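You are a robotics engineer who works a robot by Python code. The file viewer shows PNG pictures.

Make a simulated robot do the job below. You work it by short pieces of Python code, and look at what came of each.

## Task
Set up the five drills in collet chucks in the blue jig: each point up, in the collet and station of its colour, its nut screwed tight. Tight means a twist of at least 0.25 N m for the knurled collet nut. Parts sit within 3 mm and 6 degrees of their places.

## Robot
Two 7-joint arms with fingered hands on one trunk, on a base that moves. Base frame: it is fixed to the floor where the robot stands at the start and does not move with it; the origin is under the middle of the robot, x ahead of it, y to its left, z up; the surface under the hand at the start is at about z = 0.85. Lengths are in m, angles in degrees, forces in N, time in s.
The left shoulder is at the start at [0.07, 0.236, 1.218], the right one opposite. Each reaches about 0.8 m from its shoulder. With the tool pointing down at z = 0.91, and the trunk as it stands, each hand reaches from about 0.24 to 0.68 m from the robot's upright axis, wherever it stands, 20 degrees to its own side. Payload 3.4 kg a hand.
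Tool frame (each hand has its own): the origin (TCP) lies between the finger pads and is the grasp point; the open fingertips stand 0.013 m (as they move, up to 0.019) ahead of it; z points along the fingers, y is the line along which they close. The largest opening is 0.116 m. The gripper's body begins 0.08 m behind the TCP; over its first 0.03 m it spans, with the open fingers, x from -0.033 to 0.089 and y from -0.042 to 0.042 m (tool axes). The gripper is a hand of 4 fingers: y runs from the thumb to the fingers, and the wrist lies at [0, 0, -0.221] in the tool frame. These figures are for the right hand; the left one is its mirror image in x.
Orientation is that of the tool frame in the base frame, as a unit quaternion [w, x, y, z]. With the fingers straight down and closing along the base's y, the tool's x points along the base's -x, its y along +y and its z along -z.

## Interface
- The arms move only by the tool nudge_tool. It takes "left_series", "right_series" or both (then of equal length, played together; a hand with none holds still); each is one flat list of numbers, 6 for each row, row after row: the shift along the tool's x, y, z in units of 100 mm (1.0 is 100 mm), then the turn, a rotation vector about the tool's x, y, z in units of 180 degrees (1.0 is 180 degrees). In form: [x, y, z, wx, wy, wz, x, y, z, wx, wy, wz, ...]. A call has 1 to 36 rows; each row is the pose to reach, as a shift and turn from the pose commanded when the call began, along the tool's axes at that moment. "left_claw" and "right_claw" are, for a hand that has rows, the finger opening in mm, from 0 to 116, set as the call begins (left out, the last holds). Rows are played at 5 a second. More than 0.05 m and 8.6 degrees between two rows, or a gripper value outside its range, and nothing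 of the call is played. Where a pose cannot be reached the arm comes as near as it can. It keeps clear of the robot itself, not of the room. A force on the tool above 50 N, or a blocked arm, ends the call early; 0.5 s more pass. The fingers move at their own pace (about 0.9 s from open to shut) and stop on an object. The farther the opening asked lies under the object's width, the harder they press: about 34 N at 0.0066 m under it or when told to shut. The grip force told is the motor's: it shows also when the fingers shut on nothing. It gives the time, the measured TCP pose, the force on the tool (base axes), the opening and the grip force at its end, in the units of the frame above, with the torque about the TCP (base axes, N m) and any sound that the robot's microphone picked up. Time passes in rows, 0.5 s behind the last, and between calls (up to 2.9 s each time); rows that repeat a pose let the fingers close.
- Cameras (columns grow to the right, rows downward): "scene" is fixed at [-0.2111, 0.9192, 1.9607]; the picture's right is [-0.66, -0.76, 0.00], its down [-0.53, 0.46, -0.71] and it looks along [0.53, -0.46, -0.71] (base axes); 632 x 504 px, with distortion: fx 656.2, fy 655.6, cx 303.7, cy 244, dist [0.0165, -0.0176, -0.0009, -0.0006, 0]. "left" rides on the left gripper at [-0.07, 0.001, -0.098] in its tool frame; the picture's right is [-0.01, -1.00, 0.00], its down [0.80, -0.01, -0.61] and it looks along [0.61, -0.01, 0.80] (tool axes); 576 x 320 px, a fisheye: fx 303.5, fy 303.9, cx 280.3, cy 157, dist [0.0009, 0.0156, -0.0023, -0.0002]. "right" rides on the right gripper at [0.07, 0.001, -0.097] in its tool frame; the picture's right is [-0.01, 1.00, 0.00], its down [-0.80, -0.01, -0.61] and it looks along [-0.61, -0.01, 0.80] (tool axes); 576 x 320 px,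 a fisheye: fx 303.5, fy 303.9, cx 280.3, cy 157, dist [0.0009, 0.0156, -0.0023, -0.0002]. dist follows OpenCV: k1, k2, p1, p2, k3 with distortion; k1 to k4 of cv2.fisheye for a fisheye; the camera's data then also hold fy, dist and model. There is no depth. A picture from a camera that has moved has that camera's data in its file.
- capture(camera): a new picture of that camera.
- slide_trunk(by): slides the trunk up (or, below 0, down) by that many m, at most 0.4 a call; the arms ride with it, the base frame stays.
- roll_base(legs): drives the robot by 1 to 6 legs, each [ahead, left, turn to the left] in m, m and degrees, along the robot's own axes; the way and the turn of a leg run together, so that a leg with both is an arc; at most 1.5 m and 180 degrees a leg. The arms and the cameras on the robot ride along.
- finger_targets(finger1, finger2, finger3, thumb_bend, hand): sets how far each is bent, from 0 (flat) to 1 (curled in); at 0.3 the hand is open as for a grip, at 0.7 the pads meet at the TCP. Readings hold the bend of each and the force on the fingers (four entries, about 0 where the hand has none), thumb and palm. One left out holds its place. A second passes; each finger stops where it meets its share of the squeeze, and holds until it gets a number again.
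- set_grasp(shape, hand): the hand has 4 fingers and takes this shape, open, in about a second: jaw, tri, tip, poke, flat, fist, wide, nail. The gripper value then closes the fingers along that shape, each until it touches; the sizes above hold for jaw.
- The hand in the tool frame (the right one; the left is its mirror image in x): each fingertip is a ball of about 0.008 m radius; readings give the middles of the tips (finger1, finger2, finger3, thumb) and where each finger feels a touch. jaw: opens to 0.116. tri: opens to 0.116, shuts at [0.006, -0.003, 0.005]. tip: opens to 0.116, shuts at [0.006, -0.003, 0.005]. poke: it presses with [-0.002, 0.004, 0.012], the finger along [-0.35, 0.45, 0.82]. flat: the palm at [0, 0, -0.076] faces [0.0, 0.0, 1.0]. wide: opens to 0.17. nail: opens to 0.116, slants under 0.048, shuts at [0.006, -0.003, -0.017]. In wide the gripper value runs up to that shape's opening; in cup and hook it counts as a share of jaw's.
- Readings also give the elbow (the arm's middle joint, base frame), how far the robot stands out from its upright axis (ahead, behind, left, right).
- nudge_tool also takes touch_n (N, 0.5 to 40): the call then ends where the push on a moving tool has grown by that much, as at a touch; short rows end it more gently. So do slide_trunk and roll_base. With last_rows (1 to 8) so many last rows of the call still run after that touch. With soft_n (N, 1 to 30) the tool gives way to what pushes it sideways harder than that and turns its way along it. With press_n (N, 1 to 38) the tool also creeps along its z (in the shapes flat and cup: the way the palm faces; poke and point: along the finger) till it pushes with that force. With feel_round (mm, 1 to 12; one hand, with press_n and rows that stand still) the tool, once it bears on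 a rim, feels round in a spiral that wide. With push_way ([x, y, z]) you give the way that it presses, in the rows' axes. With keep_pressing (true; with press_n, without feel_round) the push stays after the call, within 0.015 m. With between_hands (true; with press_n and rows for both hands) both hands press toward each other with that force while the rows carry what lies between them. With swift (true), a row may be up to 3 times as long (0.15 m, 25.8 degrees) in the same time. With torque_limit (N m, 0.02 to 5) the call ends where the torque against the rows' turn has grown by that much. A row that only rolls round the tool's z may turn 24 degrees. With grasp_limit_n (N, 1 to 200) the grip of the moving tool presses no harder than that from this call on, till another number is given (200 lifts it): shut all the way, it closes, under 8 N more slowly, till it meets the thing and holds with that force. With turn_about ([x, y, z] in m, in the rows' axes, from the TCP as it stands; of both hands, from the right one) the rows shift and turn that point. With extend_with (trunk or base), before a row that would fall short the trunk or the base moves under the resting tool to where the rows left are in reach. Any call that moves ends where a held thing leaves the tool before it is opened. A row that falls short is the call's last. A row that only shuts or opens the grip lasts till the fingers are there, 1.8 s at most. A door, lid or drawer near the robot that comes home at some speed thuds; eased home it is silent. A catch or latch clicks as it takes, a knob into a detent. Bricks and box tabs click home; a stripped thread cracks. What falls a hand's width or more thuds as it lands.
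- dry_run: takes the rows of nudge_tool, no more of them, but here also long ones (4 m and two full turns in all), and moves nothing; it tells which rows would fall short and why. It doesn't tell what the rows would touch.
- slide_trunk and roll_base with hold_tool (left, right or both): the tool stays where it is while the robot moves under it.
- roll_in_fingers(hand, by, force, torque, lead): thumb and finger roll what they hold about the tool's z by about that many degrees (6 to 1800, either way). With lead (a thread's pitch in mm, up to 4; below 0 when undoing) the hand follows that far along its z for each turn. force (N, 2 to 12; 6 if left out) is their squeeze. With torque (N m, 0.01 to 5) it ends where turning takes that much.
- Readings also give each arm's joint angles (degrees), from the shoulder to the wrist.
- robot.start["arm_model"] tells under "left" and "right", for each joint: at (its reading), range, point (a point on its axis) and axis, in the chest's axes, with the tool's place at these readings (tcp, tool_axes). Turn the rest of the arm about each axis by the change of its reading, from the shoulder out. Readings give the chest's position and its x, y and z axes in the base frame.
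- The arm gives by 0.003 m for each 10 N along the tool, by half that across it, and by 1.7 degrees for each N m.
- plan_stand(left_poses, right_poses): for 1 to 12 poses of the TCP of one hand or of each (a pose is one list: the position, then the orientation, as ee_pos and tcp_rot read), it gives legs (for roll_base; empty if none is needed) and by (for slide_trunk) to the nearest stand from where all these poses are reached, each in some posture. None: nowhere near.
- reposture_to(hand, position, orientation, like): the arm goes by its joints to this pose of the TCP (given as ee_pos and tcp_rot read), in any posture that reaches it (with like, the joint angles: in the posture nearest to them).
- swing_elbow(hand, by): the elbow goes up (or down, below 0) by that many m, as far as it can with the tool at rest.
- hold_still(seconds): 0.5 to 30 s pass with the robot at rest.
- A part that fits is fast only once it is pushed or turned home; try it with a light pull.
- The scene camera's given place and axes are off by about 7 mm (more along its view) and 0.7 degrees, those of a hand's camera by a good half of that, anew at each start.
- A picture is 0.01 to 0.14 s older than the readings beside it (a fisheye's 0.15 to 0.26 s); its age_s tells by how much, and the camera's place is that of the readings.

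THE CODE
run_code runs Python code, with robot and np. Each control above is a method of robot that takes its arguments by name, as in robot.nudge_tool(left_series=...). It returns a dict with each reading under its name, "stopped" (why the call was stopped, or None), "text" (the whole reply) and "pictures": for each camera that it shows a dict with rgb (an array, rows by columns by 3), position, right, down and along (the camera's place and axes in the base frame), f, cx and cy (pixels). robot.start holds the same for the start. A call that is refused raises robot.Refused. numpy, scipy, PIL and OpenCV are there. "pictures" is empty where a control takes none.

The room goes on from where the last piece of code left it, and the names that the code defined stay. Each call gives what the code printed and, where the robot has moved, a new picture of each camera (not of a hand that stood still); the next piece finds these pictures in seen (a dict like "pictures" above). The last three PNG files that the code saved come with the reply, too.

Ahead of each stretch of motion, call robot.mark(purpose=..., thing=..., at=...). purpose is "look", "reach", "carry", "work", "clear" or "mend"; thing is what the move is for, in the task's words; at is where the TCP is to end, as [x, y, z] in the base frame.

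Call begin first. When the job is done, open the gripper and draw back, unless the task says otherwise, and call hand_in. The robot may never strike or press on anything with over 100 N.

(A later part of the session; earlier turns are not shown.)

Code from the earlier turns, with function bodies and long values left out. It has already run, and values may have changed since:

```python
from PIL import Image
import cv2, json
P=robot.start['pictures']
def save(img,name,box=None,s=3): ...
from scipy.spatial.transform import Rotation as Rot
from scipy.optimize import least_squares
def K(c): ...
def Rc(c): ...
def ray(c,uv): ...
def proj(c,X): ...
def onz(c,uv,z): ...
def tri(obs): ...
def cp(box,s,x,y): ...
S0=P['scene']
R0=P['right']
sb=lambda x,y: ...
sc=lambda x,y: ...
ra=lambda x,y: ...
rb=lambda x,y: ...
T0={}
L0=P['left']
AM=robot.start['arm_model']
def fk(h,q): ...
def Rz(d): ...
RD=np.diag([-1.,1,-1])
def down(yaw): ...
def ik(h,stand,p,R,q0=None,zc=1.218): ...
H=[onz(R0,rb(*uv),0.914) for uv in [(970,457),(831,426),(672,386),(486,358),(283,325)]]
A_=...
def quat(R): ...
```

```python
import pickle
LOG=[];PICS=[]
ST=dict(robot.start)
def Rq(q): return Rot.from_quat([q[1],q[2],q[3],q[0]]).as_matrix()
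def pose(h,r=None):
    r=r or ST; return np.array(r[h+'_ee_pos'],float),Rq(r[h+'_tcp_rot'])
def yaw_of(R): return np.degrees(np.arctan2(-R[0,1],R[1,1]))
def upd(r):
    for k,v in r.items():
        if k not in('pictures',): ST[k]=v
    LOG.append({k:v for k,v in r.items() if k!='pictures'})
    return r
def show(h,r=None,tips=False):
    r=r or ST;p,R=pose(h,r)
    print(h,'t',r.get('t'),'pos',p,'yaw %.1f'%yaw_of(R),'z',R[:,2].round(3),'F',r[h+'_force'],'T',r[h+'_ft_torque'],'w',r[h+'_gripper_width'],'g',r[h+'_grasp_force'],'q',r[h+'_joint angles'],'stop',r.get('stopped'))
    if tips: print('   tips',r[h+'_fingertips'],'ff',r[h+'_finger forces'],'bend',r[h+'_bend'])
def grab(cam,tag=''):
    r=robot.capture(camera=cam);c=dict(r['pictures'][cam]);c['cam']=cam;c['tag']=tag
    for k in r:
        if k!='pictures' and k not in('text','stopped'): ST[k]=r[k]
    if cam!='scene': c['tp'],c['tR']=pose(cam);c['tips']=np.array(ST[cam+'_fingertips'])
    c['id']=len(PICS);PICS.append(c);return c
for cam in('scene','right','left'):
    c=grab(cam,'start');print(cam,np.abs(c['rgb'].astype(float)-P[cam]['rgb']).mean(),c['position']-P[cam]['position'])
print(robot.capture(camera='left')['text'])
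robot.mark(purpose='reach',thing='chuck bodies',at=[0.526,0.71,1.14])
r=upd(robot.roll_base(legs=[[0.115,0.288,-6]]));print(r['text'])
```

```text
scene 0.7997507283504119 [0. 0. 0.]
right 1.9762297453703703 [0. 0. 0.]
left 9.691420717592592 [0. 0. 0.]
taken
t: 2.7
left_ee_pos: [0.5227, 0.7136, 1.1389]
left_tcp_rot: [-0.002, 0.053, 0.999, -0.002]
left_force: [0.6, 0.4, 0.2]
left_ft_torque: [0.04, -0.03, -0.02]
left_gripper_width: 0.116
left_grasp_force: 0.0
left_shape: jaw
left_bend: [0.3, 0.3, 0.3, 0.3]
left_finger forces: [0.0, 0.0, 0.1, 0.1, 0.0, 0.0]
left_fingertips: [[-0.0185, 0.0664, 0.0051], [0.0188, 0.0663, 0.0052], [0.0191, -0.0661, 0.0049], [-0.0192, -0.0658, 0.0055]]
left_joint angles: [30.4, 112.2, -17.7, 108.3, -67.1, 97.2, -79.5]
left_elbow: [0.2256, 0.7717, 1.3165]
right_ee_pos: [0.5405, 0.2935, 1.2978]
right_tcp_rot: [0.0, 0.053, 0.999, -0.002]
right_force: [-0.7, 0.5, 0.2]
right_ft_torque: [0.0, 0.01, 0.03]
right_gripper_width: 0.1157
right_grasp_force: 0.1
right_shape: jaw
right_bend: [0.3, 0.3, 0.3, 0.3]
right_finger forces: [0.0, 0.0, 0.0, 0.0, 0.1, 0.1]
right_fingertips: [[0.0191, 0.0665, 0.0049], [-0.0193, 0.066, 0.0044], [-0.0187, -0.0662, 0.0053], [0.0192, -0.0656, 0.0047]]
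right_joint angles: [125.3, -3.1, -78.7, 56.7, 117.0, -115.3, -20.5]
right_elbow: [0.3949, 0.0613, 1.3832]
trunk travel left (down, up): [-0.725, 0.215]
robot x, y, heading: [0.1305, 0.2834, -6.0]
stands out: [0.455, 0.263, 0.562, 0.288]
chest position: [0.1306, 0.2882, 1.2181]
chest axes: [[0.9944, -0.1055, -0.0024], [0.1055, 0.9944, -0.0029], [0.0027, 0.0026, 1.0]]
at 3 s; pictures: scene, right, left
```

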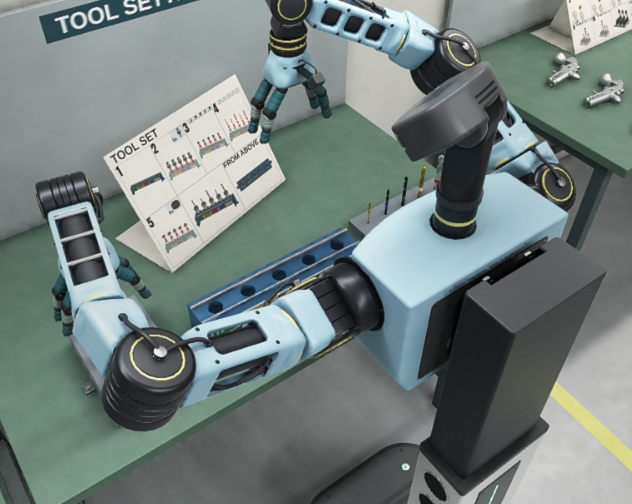

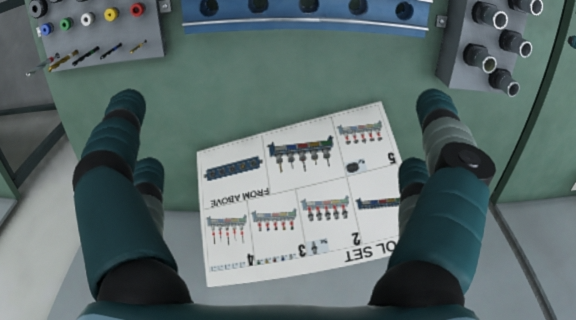

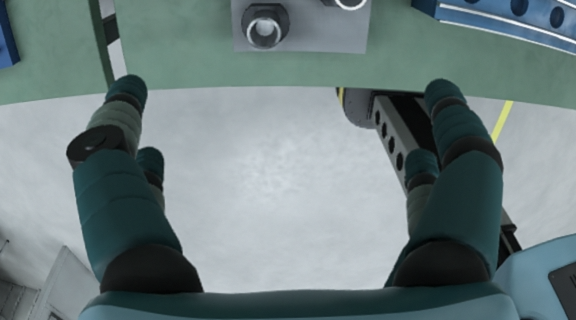

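```python
def grabn(cam,tag='',n=4):
    c=grab(cam,tag);acc=[c['rgb'].astype(np.float32)]
    for i in range(n-1): acc.append(robot.capture(camera=cam)['pictures'][cam]['rgb'].astype(np.float32))
    c['rgb']=np.clip(np.mean(acc,0)+.5,0,255).astype(np.uint8);return c
S1=grabn('scene','A');R1=grabn('right','A');L1=grabn('left','A')
def rect(c,o,ex,ey,w,h,res):
    xs=np.arange(0,w,res);ys=np.arange(0,h,res)
    X=np.array(o)+xs[None,:,None]*np.array(ex)+ys[:,None,None]*np.array(ey)
    uv=proj(c,X.reshape(-1,3)).reshape(len(ys),len(xs),2).astype(np.float32)
    return cv2.remap(c['rgb'],uv[...,0],uv[...,1],cv2.INTER_CUBIC)
A1=tri([(S1,(172.5,272.5)),(R1,(382,101))]);A2=tri([(S1,(285,181)),(R1,(197,151))]);A3=tri([(S1,(235,74)),(R1,(207,287))]);print(A1,A2,A3)
ex=A2[0]-A1[0];w=np.linalg.norm(ex);ey=A2[0]-A3[0];h=np.linalg.norm(ey)
Image.fromarray(rect(R1,A1[0]-ey,ex/w,ey/h,w,h,0.0003)).save('a.png')
save(L1['rgb'],'b.png',(210,0,390,70),8)
save(R1['rgb'],'c.png',(420,0,576,110),8)
```

```text
(array([0.7618, 0.4775, 0.847 ]), [array([-0.8, -0.6]), array([-0.5, -1. ])]) (array([0.8596, 0.0568, 0.8292]), [array([0.1, 0. ]), array([0.1, 0.1])]) (array([1.0087, 0.0884, 1.1003]), [array([ 0.1, -0.5]), array([ 0.3, -0.5])])
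at 3 s; pictures: a.png, b.png, c.png
```

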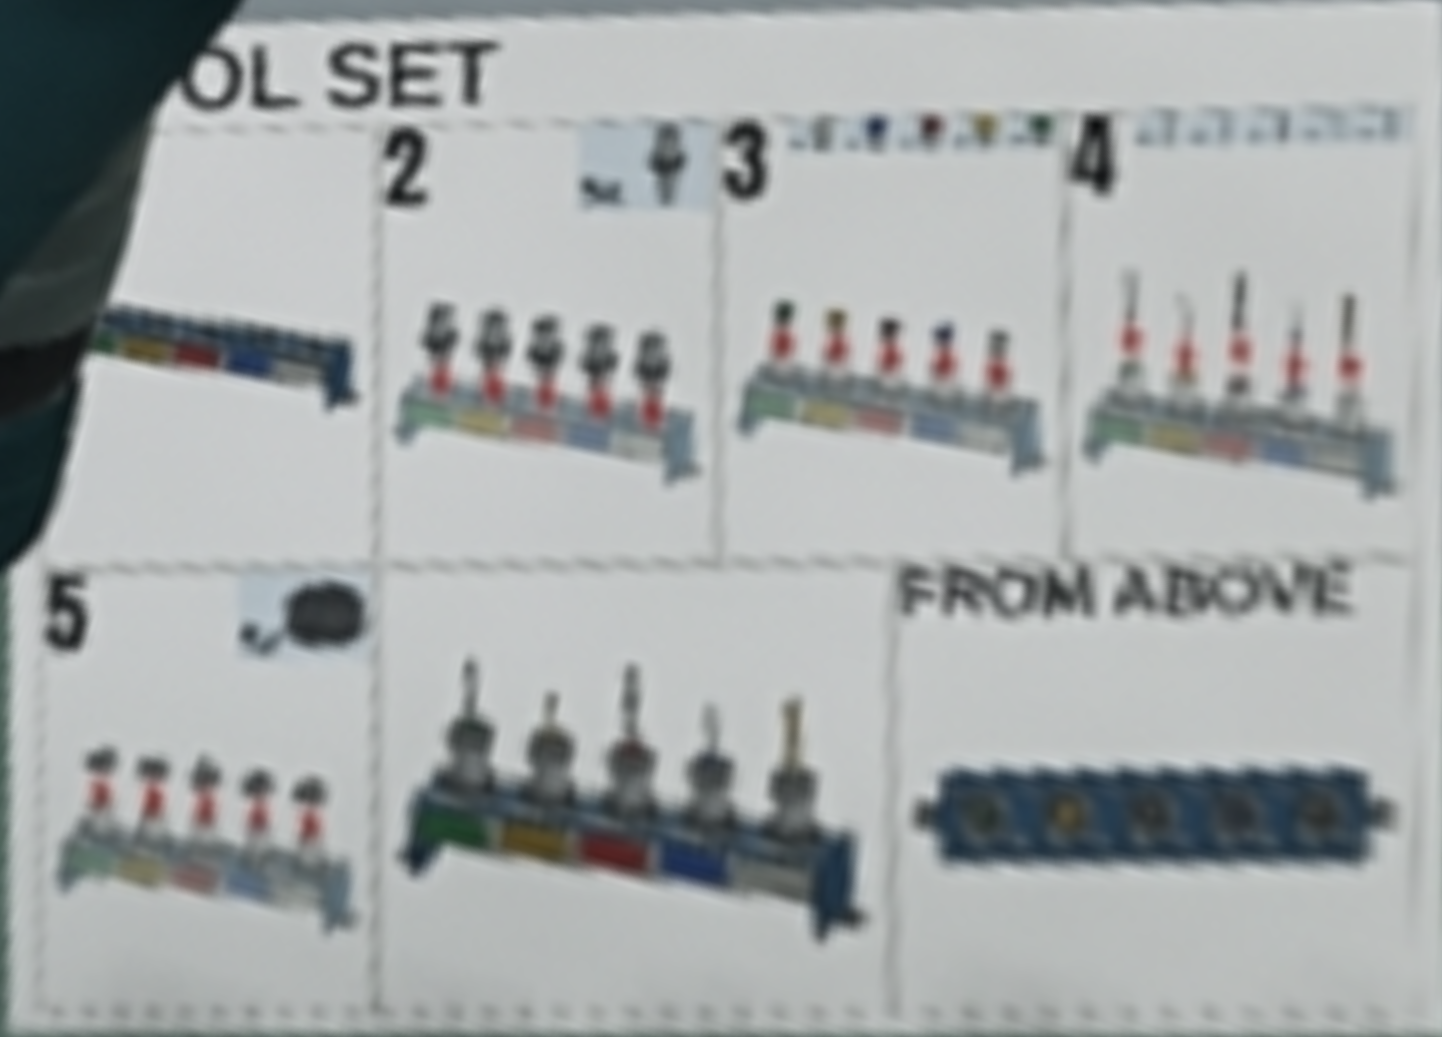

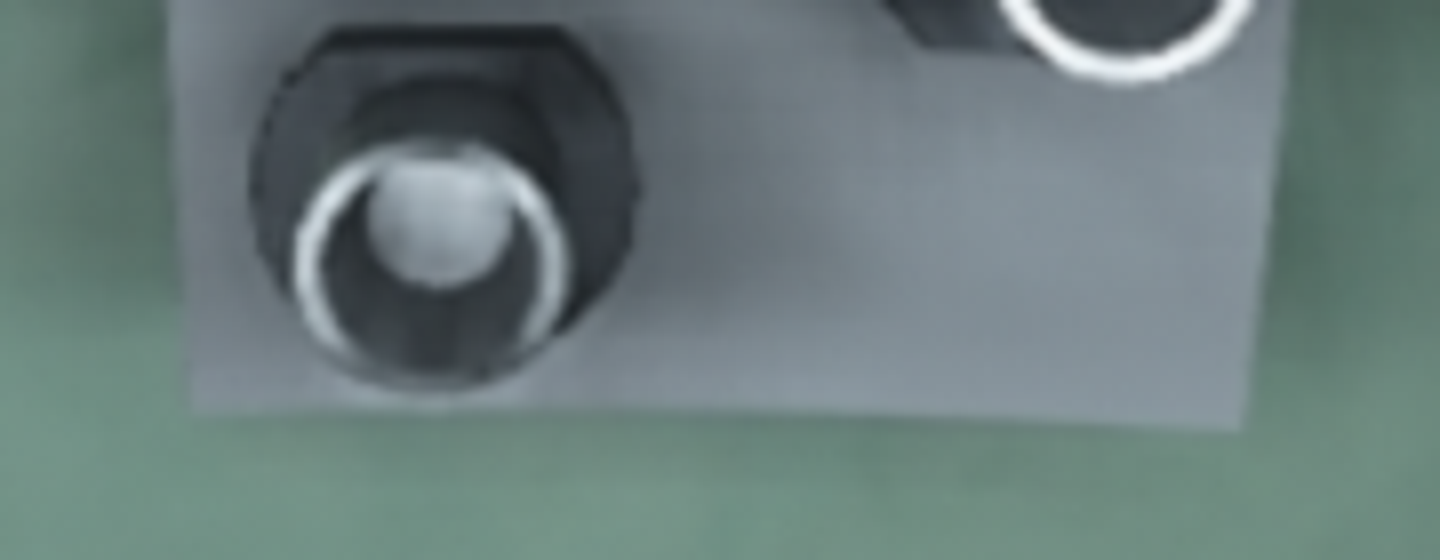

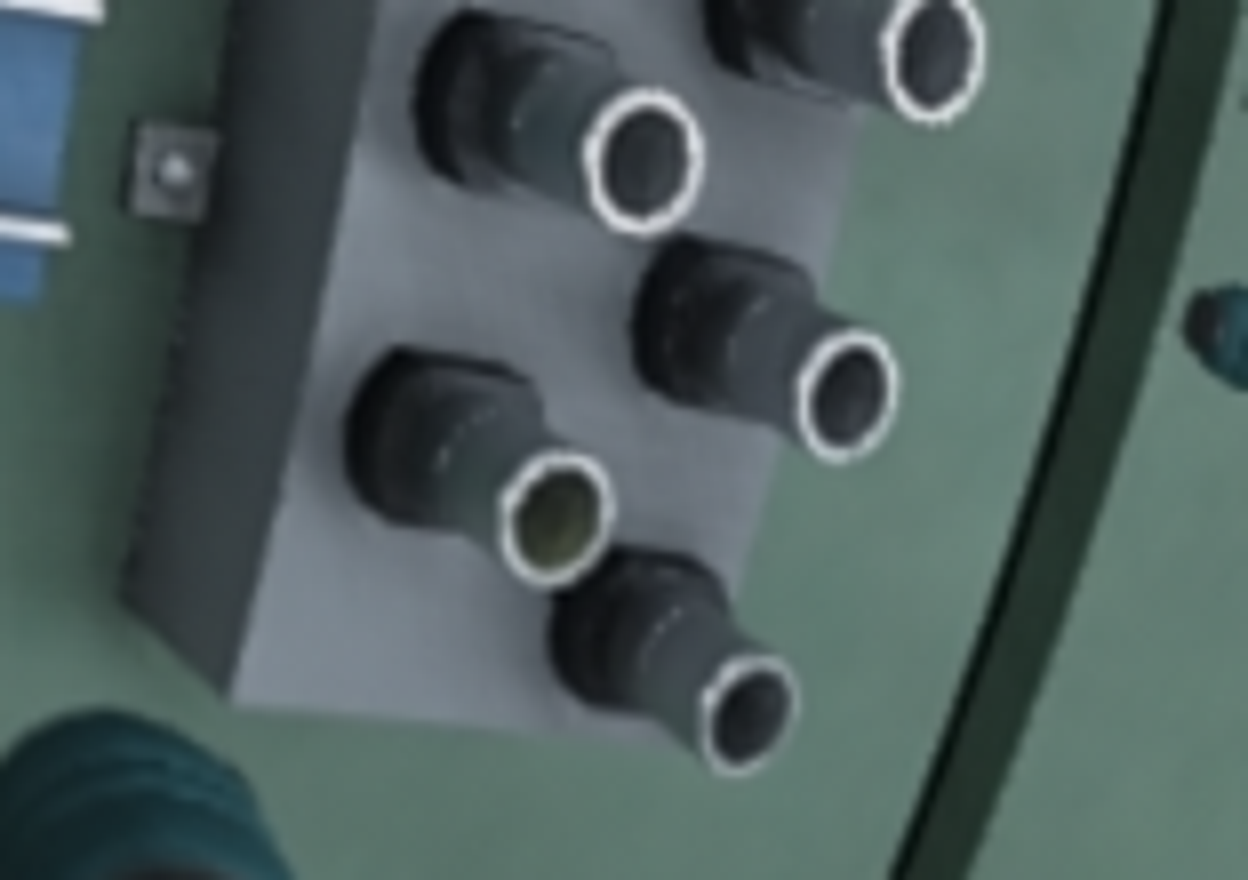

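```python
robot.mark(purpose='reach',thing='chuck body',at=[0.559,0.647,0.95])
r=upd(robot.set_grasp(shape='tri',hand='left'));show('left',tips=True);print(r['text'][:300])
```

```text
left t 3.6 pos [0.5222 0.7108 1.1409] yaw -6.1 z [-0.002 -0.002 -1.   ] F [0.6, 0.6, 0.1] T [-0.01, 0.02, -0.03] w 0.116 g 0.1 q [30.4, 112.2, -17.6, 108.3, -67.1, 97.2, -79.4] stop None
   tips [[-0.0185, 0.0664, 0.0051], [0.0188, 0.0663, 0.0052], [0.0191, -0.0661, 0.0049], [-0.0192, -0.0658, 0.0055]] ff [0.0, 0.0, 0.0, 0.1, 0.1, 0.0] bend [0.3, 0.3, 0.3, 0.3]
t: 3.6
left_ee_pos: [0.5222, 0.7108, 1.1409]
left_tcp_rot: [-0.001, 0.053, 0.999, -0.001]
left_force: [0.6, 0.6, 0.1]
left_ft_torque: [-0.01, 0.02, -0.03]
left_gripper_width: 0.116
left_grasp_force: 0.1
left_shape: tri
left_bend: [0.3, 0.3, 0.3, 0.3]
left_finger forces: [0.0, 0.0, 0.0, 0.1, 0.1, 0.0
at 4 s; pictures: scene
```

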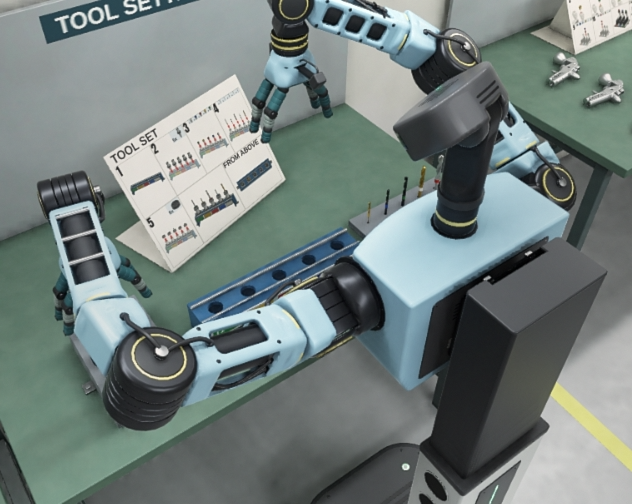

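```python
from scipy.spatial.transform import Slerp
CMD={'left':[np.array([0.5225,0.7122,1.140]),down(-6.05)],'right':[np.array([0.5405,0.2935,1.2985]),down(-6.05)]}
RES={'left':[],'right':[]}
def mkpath(h,wps,step=0.04,rstep=7.5,blend=0.03,n=None,ease=True):
    p0,R0_=CMD[h];pts=[p0]+[np.array(w[0],float) for w in wps];Rs=[R0_]
    for w in wps: Rs.append(w[1] if len(w)>1 and w[1] is not None else Rs[-1])
    # dense polyline with rounded corners; t = waypoint parameter
    D=[pts[0]];Tt=[0.]
    for i in range(1,len(pts)):
        if i<len(pts)-1:
            a,b,c=pts[i-1],pts[i],pts[i+1];la=np.linalg.norm(b-a)+1e-9;lc=np.linalg.norm(c-b)+1e-9
            bl=wps[i-1][2] if len(wps[i-1])>2 else blend
            fa=min(bl/la,.5);fc=min(bl/lc,.5);s_=b+(a-b)*fa;e_=b+(c-b)*fc
            for u in np.linspace(0,1,15):
                D.append((1-u)**2*s_+2*u*(1-u)*b+u*u*e_);Tt.append((1-u)**2*(i-fa)+2*u*(1-u)*i+u*u*(i+fc))
        else: D.append(pts[i]);Tt.append(float(i))
    D=np.array(D);Tt=np.array(Tt);sl=Slerp(np.arange(len(Rs)),Rot.from_matrix(np.array(Rs)))
    ang=np.r_[[np.degrees(Rot.from_matrix(Rs[i].T@Rs[i+1]).magnitude()) for i in range(len(Rs)-1)]]
    A=np.interp(Tt,np.arange(len(Rs)),np.r_[0,np.cumsum(ang)])
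    c=np.r_[0,np.cumsum(np.maximum(np.linalg.norm(np.diff(D,axis=0),axis=1)/step,np.diff(A)/rstep)+1e-9)]
    N=max(1,int(np.ceil(c[-1]*(1.3 if ease else 1)))+(1 if ease and c[-1]>0.4 else 0))
    if n: N=n
    u=np.arange(1,N+1)/N
    if ease:
        g=np.linspace(0,1,400);v=np.minimum(1,np.minimum(g/.18+.15,(1-g)/.3+.05));S=np.r_[0,np.cumsum((v[1:]+v[:-1])/2)];u=np.interp(u,g,S/S[-1])
    s=u*c[-1];out=[]
    for x in s:
        out.append((np.array([np.interp(x,c,D[:,k]) for k in range(3)]),sl(min(np.interp(x,c,Tt),len(Rs)-1)).as_matrix()))
    return out
def rows(h,path):
    p0,R0_=CMD[h];o=[]
    for p,R in path: o+=list(R0_.T@(p-p0)*10)+list(Rot.from_matrix(R0_.T@R).as_rotvec()/np.pi)
    return [float(x) for x in o]
def play(paths,claw=None,quiet=False,**kw):
    a={h+'_series':rows(h,p) for h,p in paths.items()}
    for h,v in (claw or {}).items(): a[h+'_claw']=v
    r=upd(robot.nudge_tool(**a,**kw))
    for h,p in paths.items():
        CMD[h]=[p[-1][0].copy(),p[-1][1].copy()]
        d=pose(h)[0]-CMD[h][0];RES[h].append((CMD[h][0].copy(),d,r['stopped'],bool(kw)))
        if not quiet: show(h);print('   meas-cmd mm',(d*1000).round(1),'rot',np.degrees(Rot.from_matrix(pose(h)[1]@CMD[h][1].T).as_rotvec()).round(2))
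    t=r['text'].split('t: ')[0].strip()
    if t and not quiet: print('   TEXT:',t)
    return r
def go(h,wps,claw=None,hold=0,step=0.04,blend=0.03,ease=True,n=None,**kw):
    p=mkpath(h,wps,step=step,blend=blend,ease=ease,n=n);p+= [p[-1]]*hold
    return play({h:p},{h:claw} if claw is not None else None,**kw)
def go2(wl,wr,claw=None,**kw):
    n=max(len(mkpath('left',wl)),len(mkpath('right',wr)))
    return play({'left':mkpath('left',wl,n=n),'right':mkpath('right',wr,n=n)},claw,**kw)
def dry(h,wps):
    return robot.dry_run(**{h+'_series':rows(h,mkpath(h,wps))})['text']
_grab=grab
def grab(cam,tag=''):
    c=_grab(cam,tag)
    if cam!='scene': c['cp']=CMD[cam][0].copy();c['cR']=CMD[cam][1].copy()
    return c
R1['cp'],R1['cR']=CMD['right'][0].copy(),CMD['right'][1].copy();L1['cp'],L1['cR']=CMD['left'][0].copy(),CMD['left'][1].copy()
wl=[([0.562,0.648,1.045],down(-6.05))];wr=[([0.46,-0.04,1.12],down(-6.05))]
print(dry('left',wl));print(dry('right',wr))
```

```text
every row is in reach
left fingertips at the last pose, as now bent (base frame): [[0.586, 0.71, 1.041], [0.548, 0.714, 1.041], [0.534, 0.582, 1.041], [0.572, 0.578, 1.041]]
every row is in reach
right fingertips at the last pose, as now bent (base frame): [[0.446, 0.026, 1.116], [0.484, 0.022, 1.116], [0.47, -0.109, 1.116], [0.432, -0.105, 1.116]]
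at 4 s; pictures: scene
```

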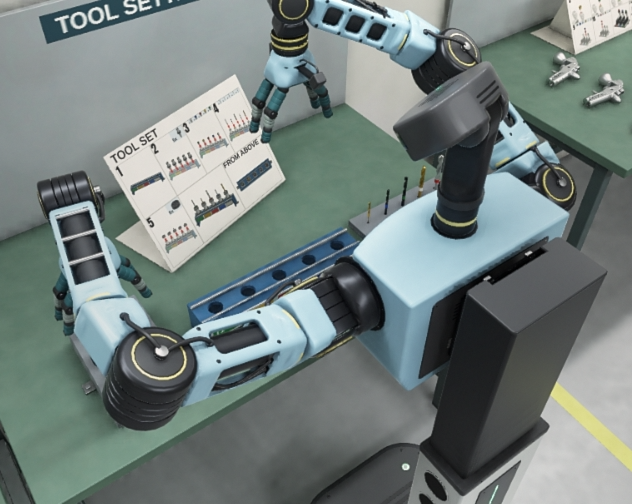

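```python
robot.mark(purpose='reach',thing='chuck body',at=[0.562,0.648,1.045])
r=go2(wl,wr,claw={'left':56});show('left',tips=True)
L2=grabn('left','above b2');R2=grabn('right','wait')
save(L2['rgb'],'a.png',None,2.6);save(R2['rgb'],'b.png',None,2.6)
```

```text
left t 7.9 pos [0.5593 0.6454 1.0461] yaw -6.1 z [-0.002 -0.002 -1.   ] F [0.4, 0.8, 0.4] T [0.01, 0.02, 0.0] w 0.0549 g 0.1 q [-3.0, 102.5, 5.2, 113.6, -77.7, 87.0, -65.8] stop None
   meas-cmd mm [-2.7 -2.6  1.1] rot [-0.11  0.12 -0.02]
right t 7.9 pos [ 0.4598 -0.0418  1.1231] yaw -6.1 z [-0.    -0.002 -1.   ] F [-0.8, -1.1, -0.7] T [0.01, 0.0, 0.01] w 0.1157 g 0.1 q [118.7, 76.1, -95.8, 123.9, 108.3, -104.4, -40.2] stop None
   meas-cmd mm [-0.2 -1.8  3.1] rot [-0.11  0.01 -0.02]
left t 7.9 pos [0.5593 0.6454 1.0461] yaw -6.1 z [-0.002 -0.002 -1.   ] F [0.4, 0.8, 0.4] T [0.01, 0.02, 0.0] w 0.0549 g 0.1 q [-3.0, 102.5, 5.2, 113.6, -77.7, 87.0, -65.8] stop None
   tips [[-0.019, 0.0361, 0.0052], [0.0184, 0.036, 0.0055], [0.0184, -0.0361, 0.0052], [-0.0185, -0.0353, 0.0034]] ff [0.0, 0.0, 0.0, 0.0, 0.0, 0.0] bend [0.51, 0.51, 0.51, 0.51]
at 8 s; pictures: scene, right, left, a.png, b.png
```

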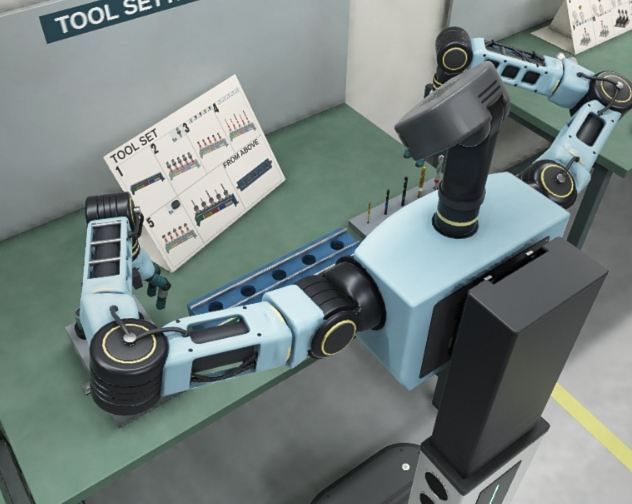

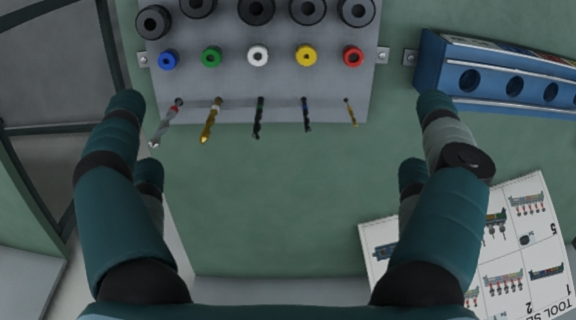

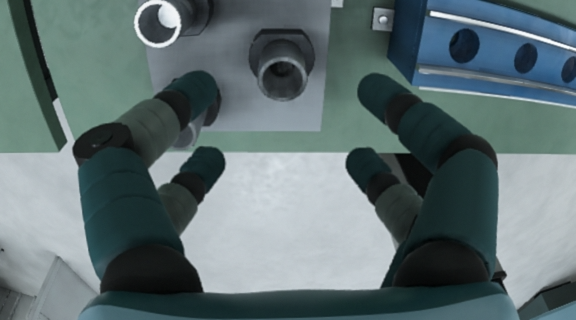

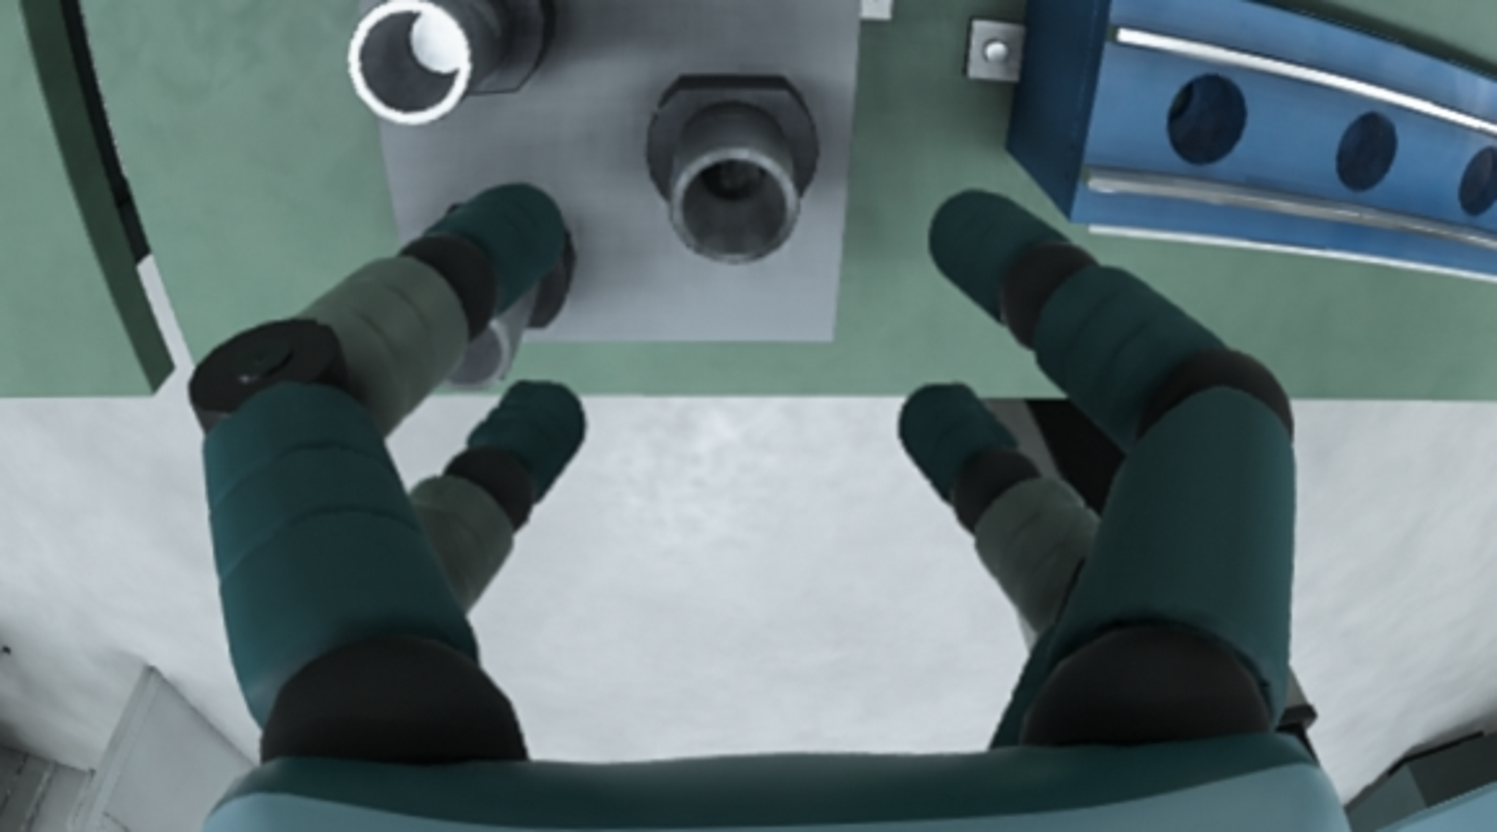

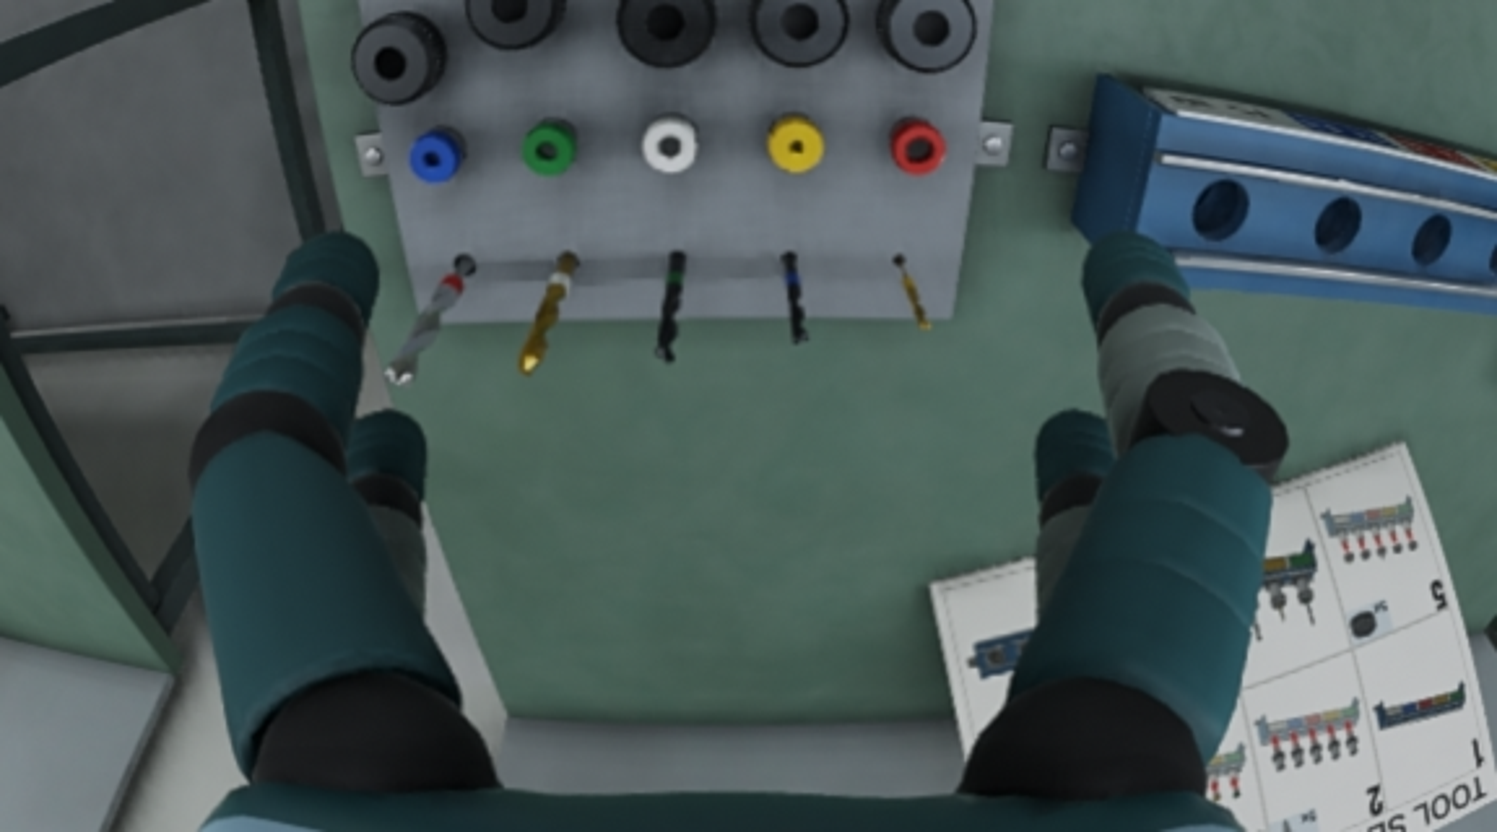

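```python
def sphere_outline(c,X,r,n=48):
    d=X-c['position'];L=np.linalg.norm(d);d=d/L;a=np.cross(d,[0.3,1,0.1]);a/=np.linalg.norm(a);b=np.cross(d,a)
    t=np.linspace(0,2*np.pi,n,endpoint=False);rr=r*np.sqrt(1-(r/L)**2)
    return proj(c,X-d*r*r/L+rr*(np.cos(t)[:,None]*a+np.sin(t)[:,None]*b))
def circ(X,r,n=72,R=np.eye(3)):
    t=np.linspace(0,2*np.pi,n,endpoint=False);return np.array(X)+(r*np.c_[np.cos(t),np.sin(t),0*t])@R.T
def overlay(c,name,curves=(),pts=(),box=None,s=3,gamma=1.0):
    box=box or (0,0,c['rgb'].shape[1],c['rgb'].shape[0])
    im=(255*(c['rgb']/255.)**gamma).astype(np.uint8)
    im=np.array(Image.fromarray(im).crop(box).resize((int((box[2]-box[0])*s),int((box[3]-box[1])*s)),Image.BICUBIC))
    f=lambda uv:((np.array(uv)-box[:2]+.5)*s-.5)
    for cv_ in curves:
        for q in f(cv_): cv2.circle(im,tuple(np.round(q*16).astype(int)),16,(255,40,40),-1,cv2.LINE_AA,4)
    for q in pts: cv2.circle(im,tuple(np.round(f(q)*16).astype(int)),24,(255,255,0),-1,cv2.LINE_AA,4)
    if name: Image.fromarray(im).save(name)
    return im
for c,n in((L2,'a.png'),(R2,'b.png')):
    print(c['cam'],c['tR'].T@(c['position']-c['tp']),(c['tR'].T@Rc(c)).T)
    overlay(c,n,[sphere_outline(c,c['tp']+c['tR']@t,0.008) for t in c['tips']],box=(90,30,490,200),s=3.6,gamma=.7)
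for c in (L1,L2,R1,R2): print(c['cam'],c['tR'].T@(c['position']-c['tp']), (c['tp']-c['cp'])*1000)
```

```text
left [-0.0712  0.     -0.0983] [[-0.0098 -1.     -0.0002]
 [ 0.7947 -0.0077 -0.607 ]
 [ 0.607  -0.0061  0.7947]]
right [ 0.0695  0.0011 -0.0963] [[-0.0084  1.     -0.0007]
 [-0.7958 -0.0071 -0.6055]
 [-0.6055 -0.0046  0.7958]]
left [-0.0701 -0.0009 -0.0986] [ 0.2  1.4 -1.1]
left [-0.0712  0.     -0.0983] [-2.7 -2.6  1.1]
right [ 0.0689  0.0009 -0.0974] [ 0.   0.  -0.7]
right [ 0.0695  0.0011 -0.0963] [-0.2 -1.8  3.1]
at 8 s; pictures: a.png, b.png
```

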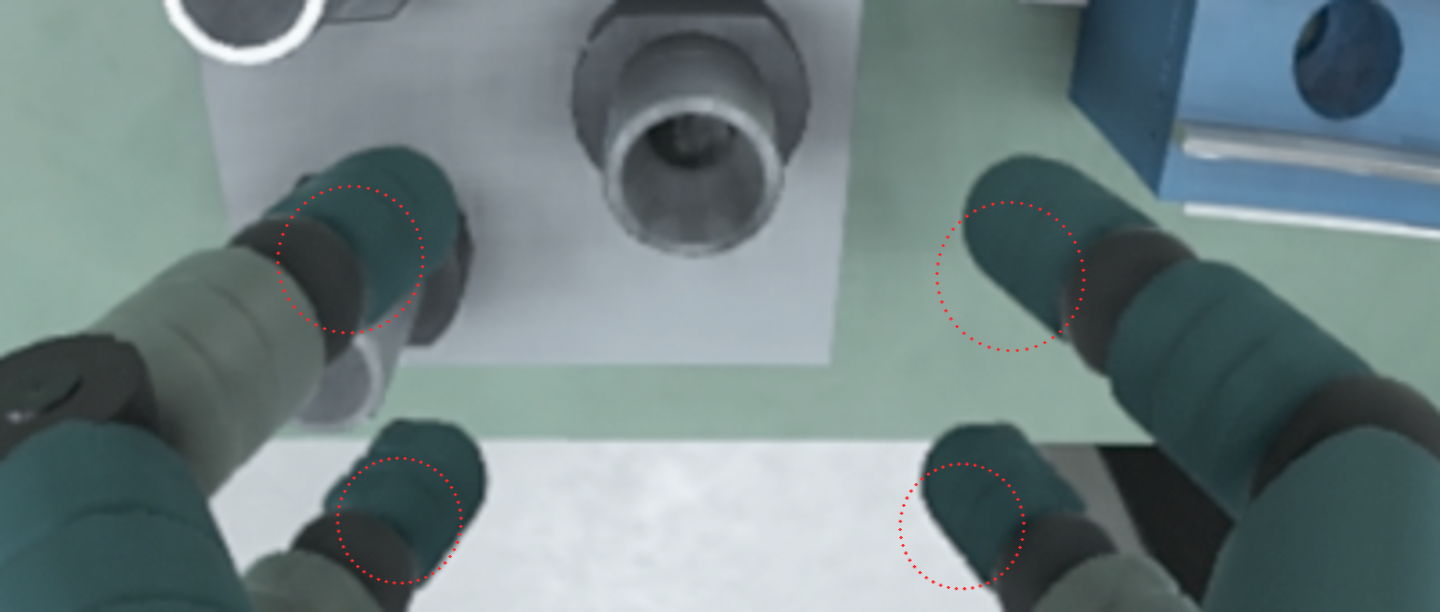

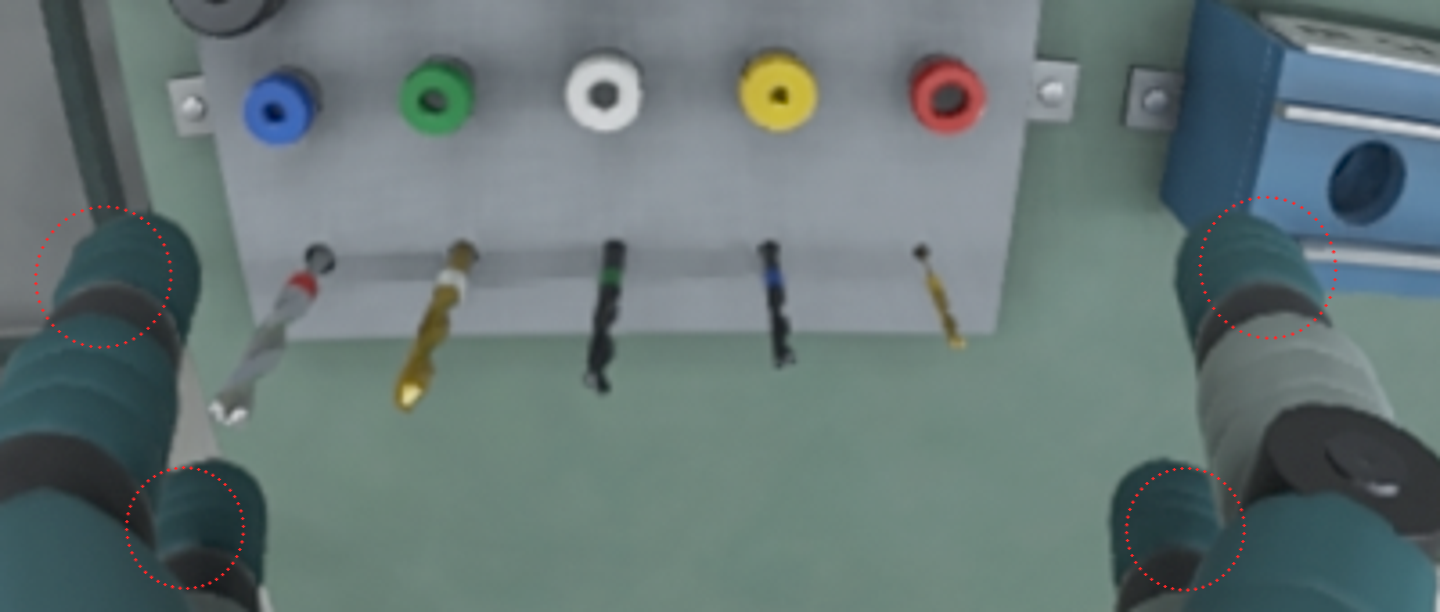

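```python
from scipy.ndimage import map_coordinates, gaussian_filter
def samp(c,uv,sig=0.5):
    key='f%g'%sig
    if key not in c: c[key]=gaussian_filter(c['rgb'].astype(np.float32),(sig,sig,0))
    uv=np.asarray(uv);sh=uv.shape[:-1];u=uv.reshape(-1,2)
    return np.stack([map_coordinates(c[key][...,k],[u[:,1],u[:,0]],order=3,mode='nearest',prefilter=True) for k in range(3)],-1).reshape(*sh,3)
def fitcirc(c,X,r,pol=0,w=None,arc=None,fixr=False,it=3,n=72,chan=None):
    # pol +1: brighter outward, -1: darker outward, 0: any colour change, 2: bright ridge
    X=np.array(X,float);hh,ww=c['rgb'].shape[:2]
    px=np.linalg.norm(X-c['position'])/c['f'];w=w or 2.5*px
    t=np.linspace(0,2*np.pi,n,endpoint=False)
    if arc is not None: t=np.radians(np.linspace(arc[0],arc[1],n))
    e=np.c_[np.cos(t),np.sin(t),0*t]
    for k in range(it):
        rs=r+np.linspace(-w,w,41)
        uv=proj(c,(X+e[:,None,:]*rs[None,:,None]).reshape(-1,3)).reshape(n,41,2)
        I=samp(c,uv);ok=(uv[...,0].min(1)>0)&(uv[...,1].min(1)>0)&(uv[...,0].max(1)<ww-1)&(uv[...,1].max(1)<hh-1)
        g=np.gradient(I,axis=1);wv=np.array(chan if chan is not None else [1,1,1.])
        s=np.linalg.norm(g,axis=2) if pol==0 else (I@wv if pol==2 else pol*(g@wv))
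        j=s.argmax(1);ok&=(j>0)&(j<40);jj=np.clip(j,1,39);a,b,d=[s[np.arange(n),jj+o] for o in(-1,0,1)]
        rr=r+(jj+np.clip(.5*(a-d)/(a-2*b+d-1e-9),-1,1)-20)*w/20
        st=b if pol!=2 else b-s.min(1)
        wt=np.sqrt(np.clip(st/(np.median(st[ok])+1e-9),0,1))[ok] if ok.any() else None
        Q=(X+e*rr[:,None])[ok]
        if len(Q)<8: return None
        f=lambda p:wt*(np.linalg.norm(Q[:,:2]-p[:2],axis=1)-(r if fixr else p[2]))/px
        o=least_squares(f,[X[0],X[1],r],loss='cauchy',f_scale=.25,x_scale=px);X[:2]=o.x[:2]
        if not fixr: r=o.x[2]
        w=max(w*.75,1.5*px)
    return dict(X=X,r=r,uv=proj(c,X),mad=float(np.median(np.abs(o.fun))),n=len(Q),pts=proj(c,Q))
R0=PICS[1];S0=PICS[0];R0['rgb']=P['right']['rgb'];
p26=lambda x,y:cp((0,0),2.6,x,y)
save(R1['rgb'],'a.png',(0,0,290,100),5);save(R1['rgb'],'b.png',(286,0,576,100),5);save(L1['rgb'],'c.png',(330,0,576,70),6)
for nm,c,uv,z,r_,pol in [('b2',L2,p26(735,204),.964,.014,2),('b4',L2,p26(410,61),.964,.014,2),('b4o',L2,p26(410,61),.964,.015,-1),('b4i',L2,p26(410,61),.964,.0125,1),('h1',L2,p26(1207,119),.914,.016,1),('h2',L2,p26(1366,151),.914,.016,1),('h5',R2,p26(1220,210),.914,.016,1),('cr',R2,p26(918,149),.884,.006,1),('cro',R2,p26(918,149),.884,.012,0),('n1',R2,p26(931,28),.887,.007,1)]:
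    o=fitcirc(c,onz(c,uv,z),r_,pol);print(nm,o['X'],round(o['r'],4),o['uv']-uv,o['mad'],o['n'])
```

```text
b2 [0.5544 0.644  0.964 ] 0.0142 [-0.4736  1.4128] 0.13152611142391968 44
b4 [0.6028 0.7169 0.964 ] 0.0142 [-1.032   0.5077] 0.10460106843493398 70
b4o [0.6029 0.7167 0.964 ] 0.0157 [-0.8044  0.3063] 0.13943912234651798 62
b4i [0.6028 0.7168 0.964 ] 0.0128 [-0.8623  0.4563] 0.0964540186506381 70
h1 [0.5589 0.4854 0.914 ] 0.0161 [0.282  0.3099] 0.08781603853286885 72
h2 [0.5508 0.4075 0.914 ] 0.016 [0.4862 0.3769] 0.07366316206735213 72
h5 [0.5319 0.1813 0.914 ] 0.016 [0.4334 0.0977] 0.08441706128641029 72
cr [0.5094 0.0381 0.884 ] 0.0066 [0.5192 0.2465] 0.1504810414452744 72
cro [0.5088 0.0376 0.884 ] 0.0124 [ 0.1042 -0.1953] 0.1133428433306184 58
n1 [0.4533 0.044  0.887 ] 0.0079 [ 0.1528 -0.0057] 0.05880369149235086 72
at 8 s; pictures: a.png, b.png, c.png
```

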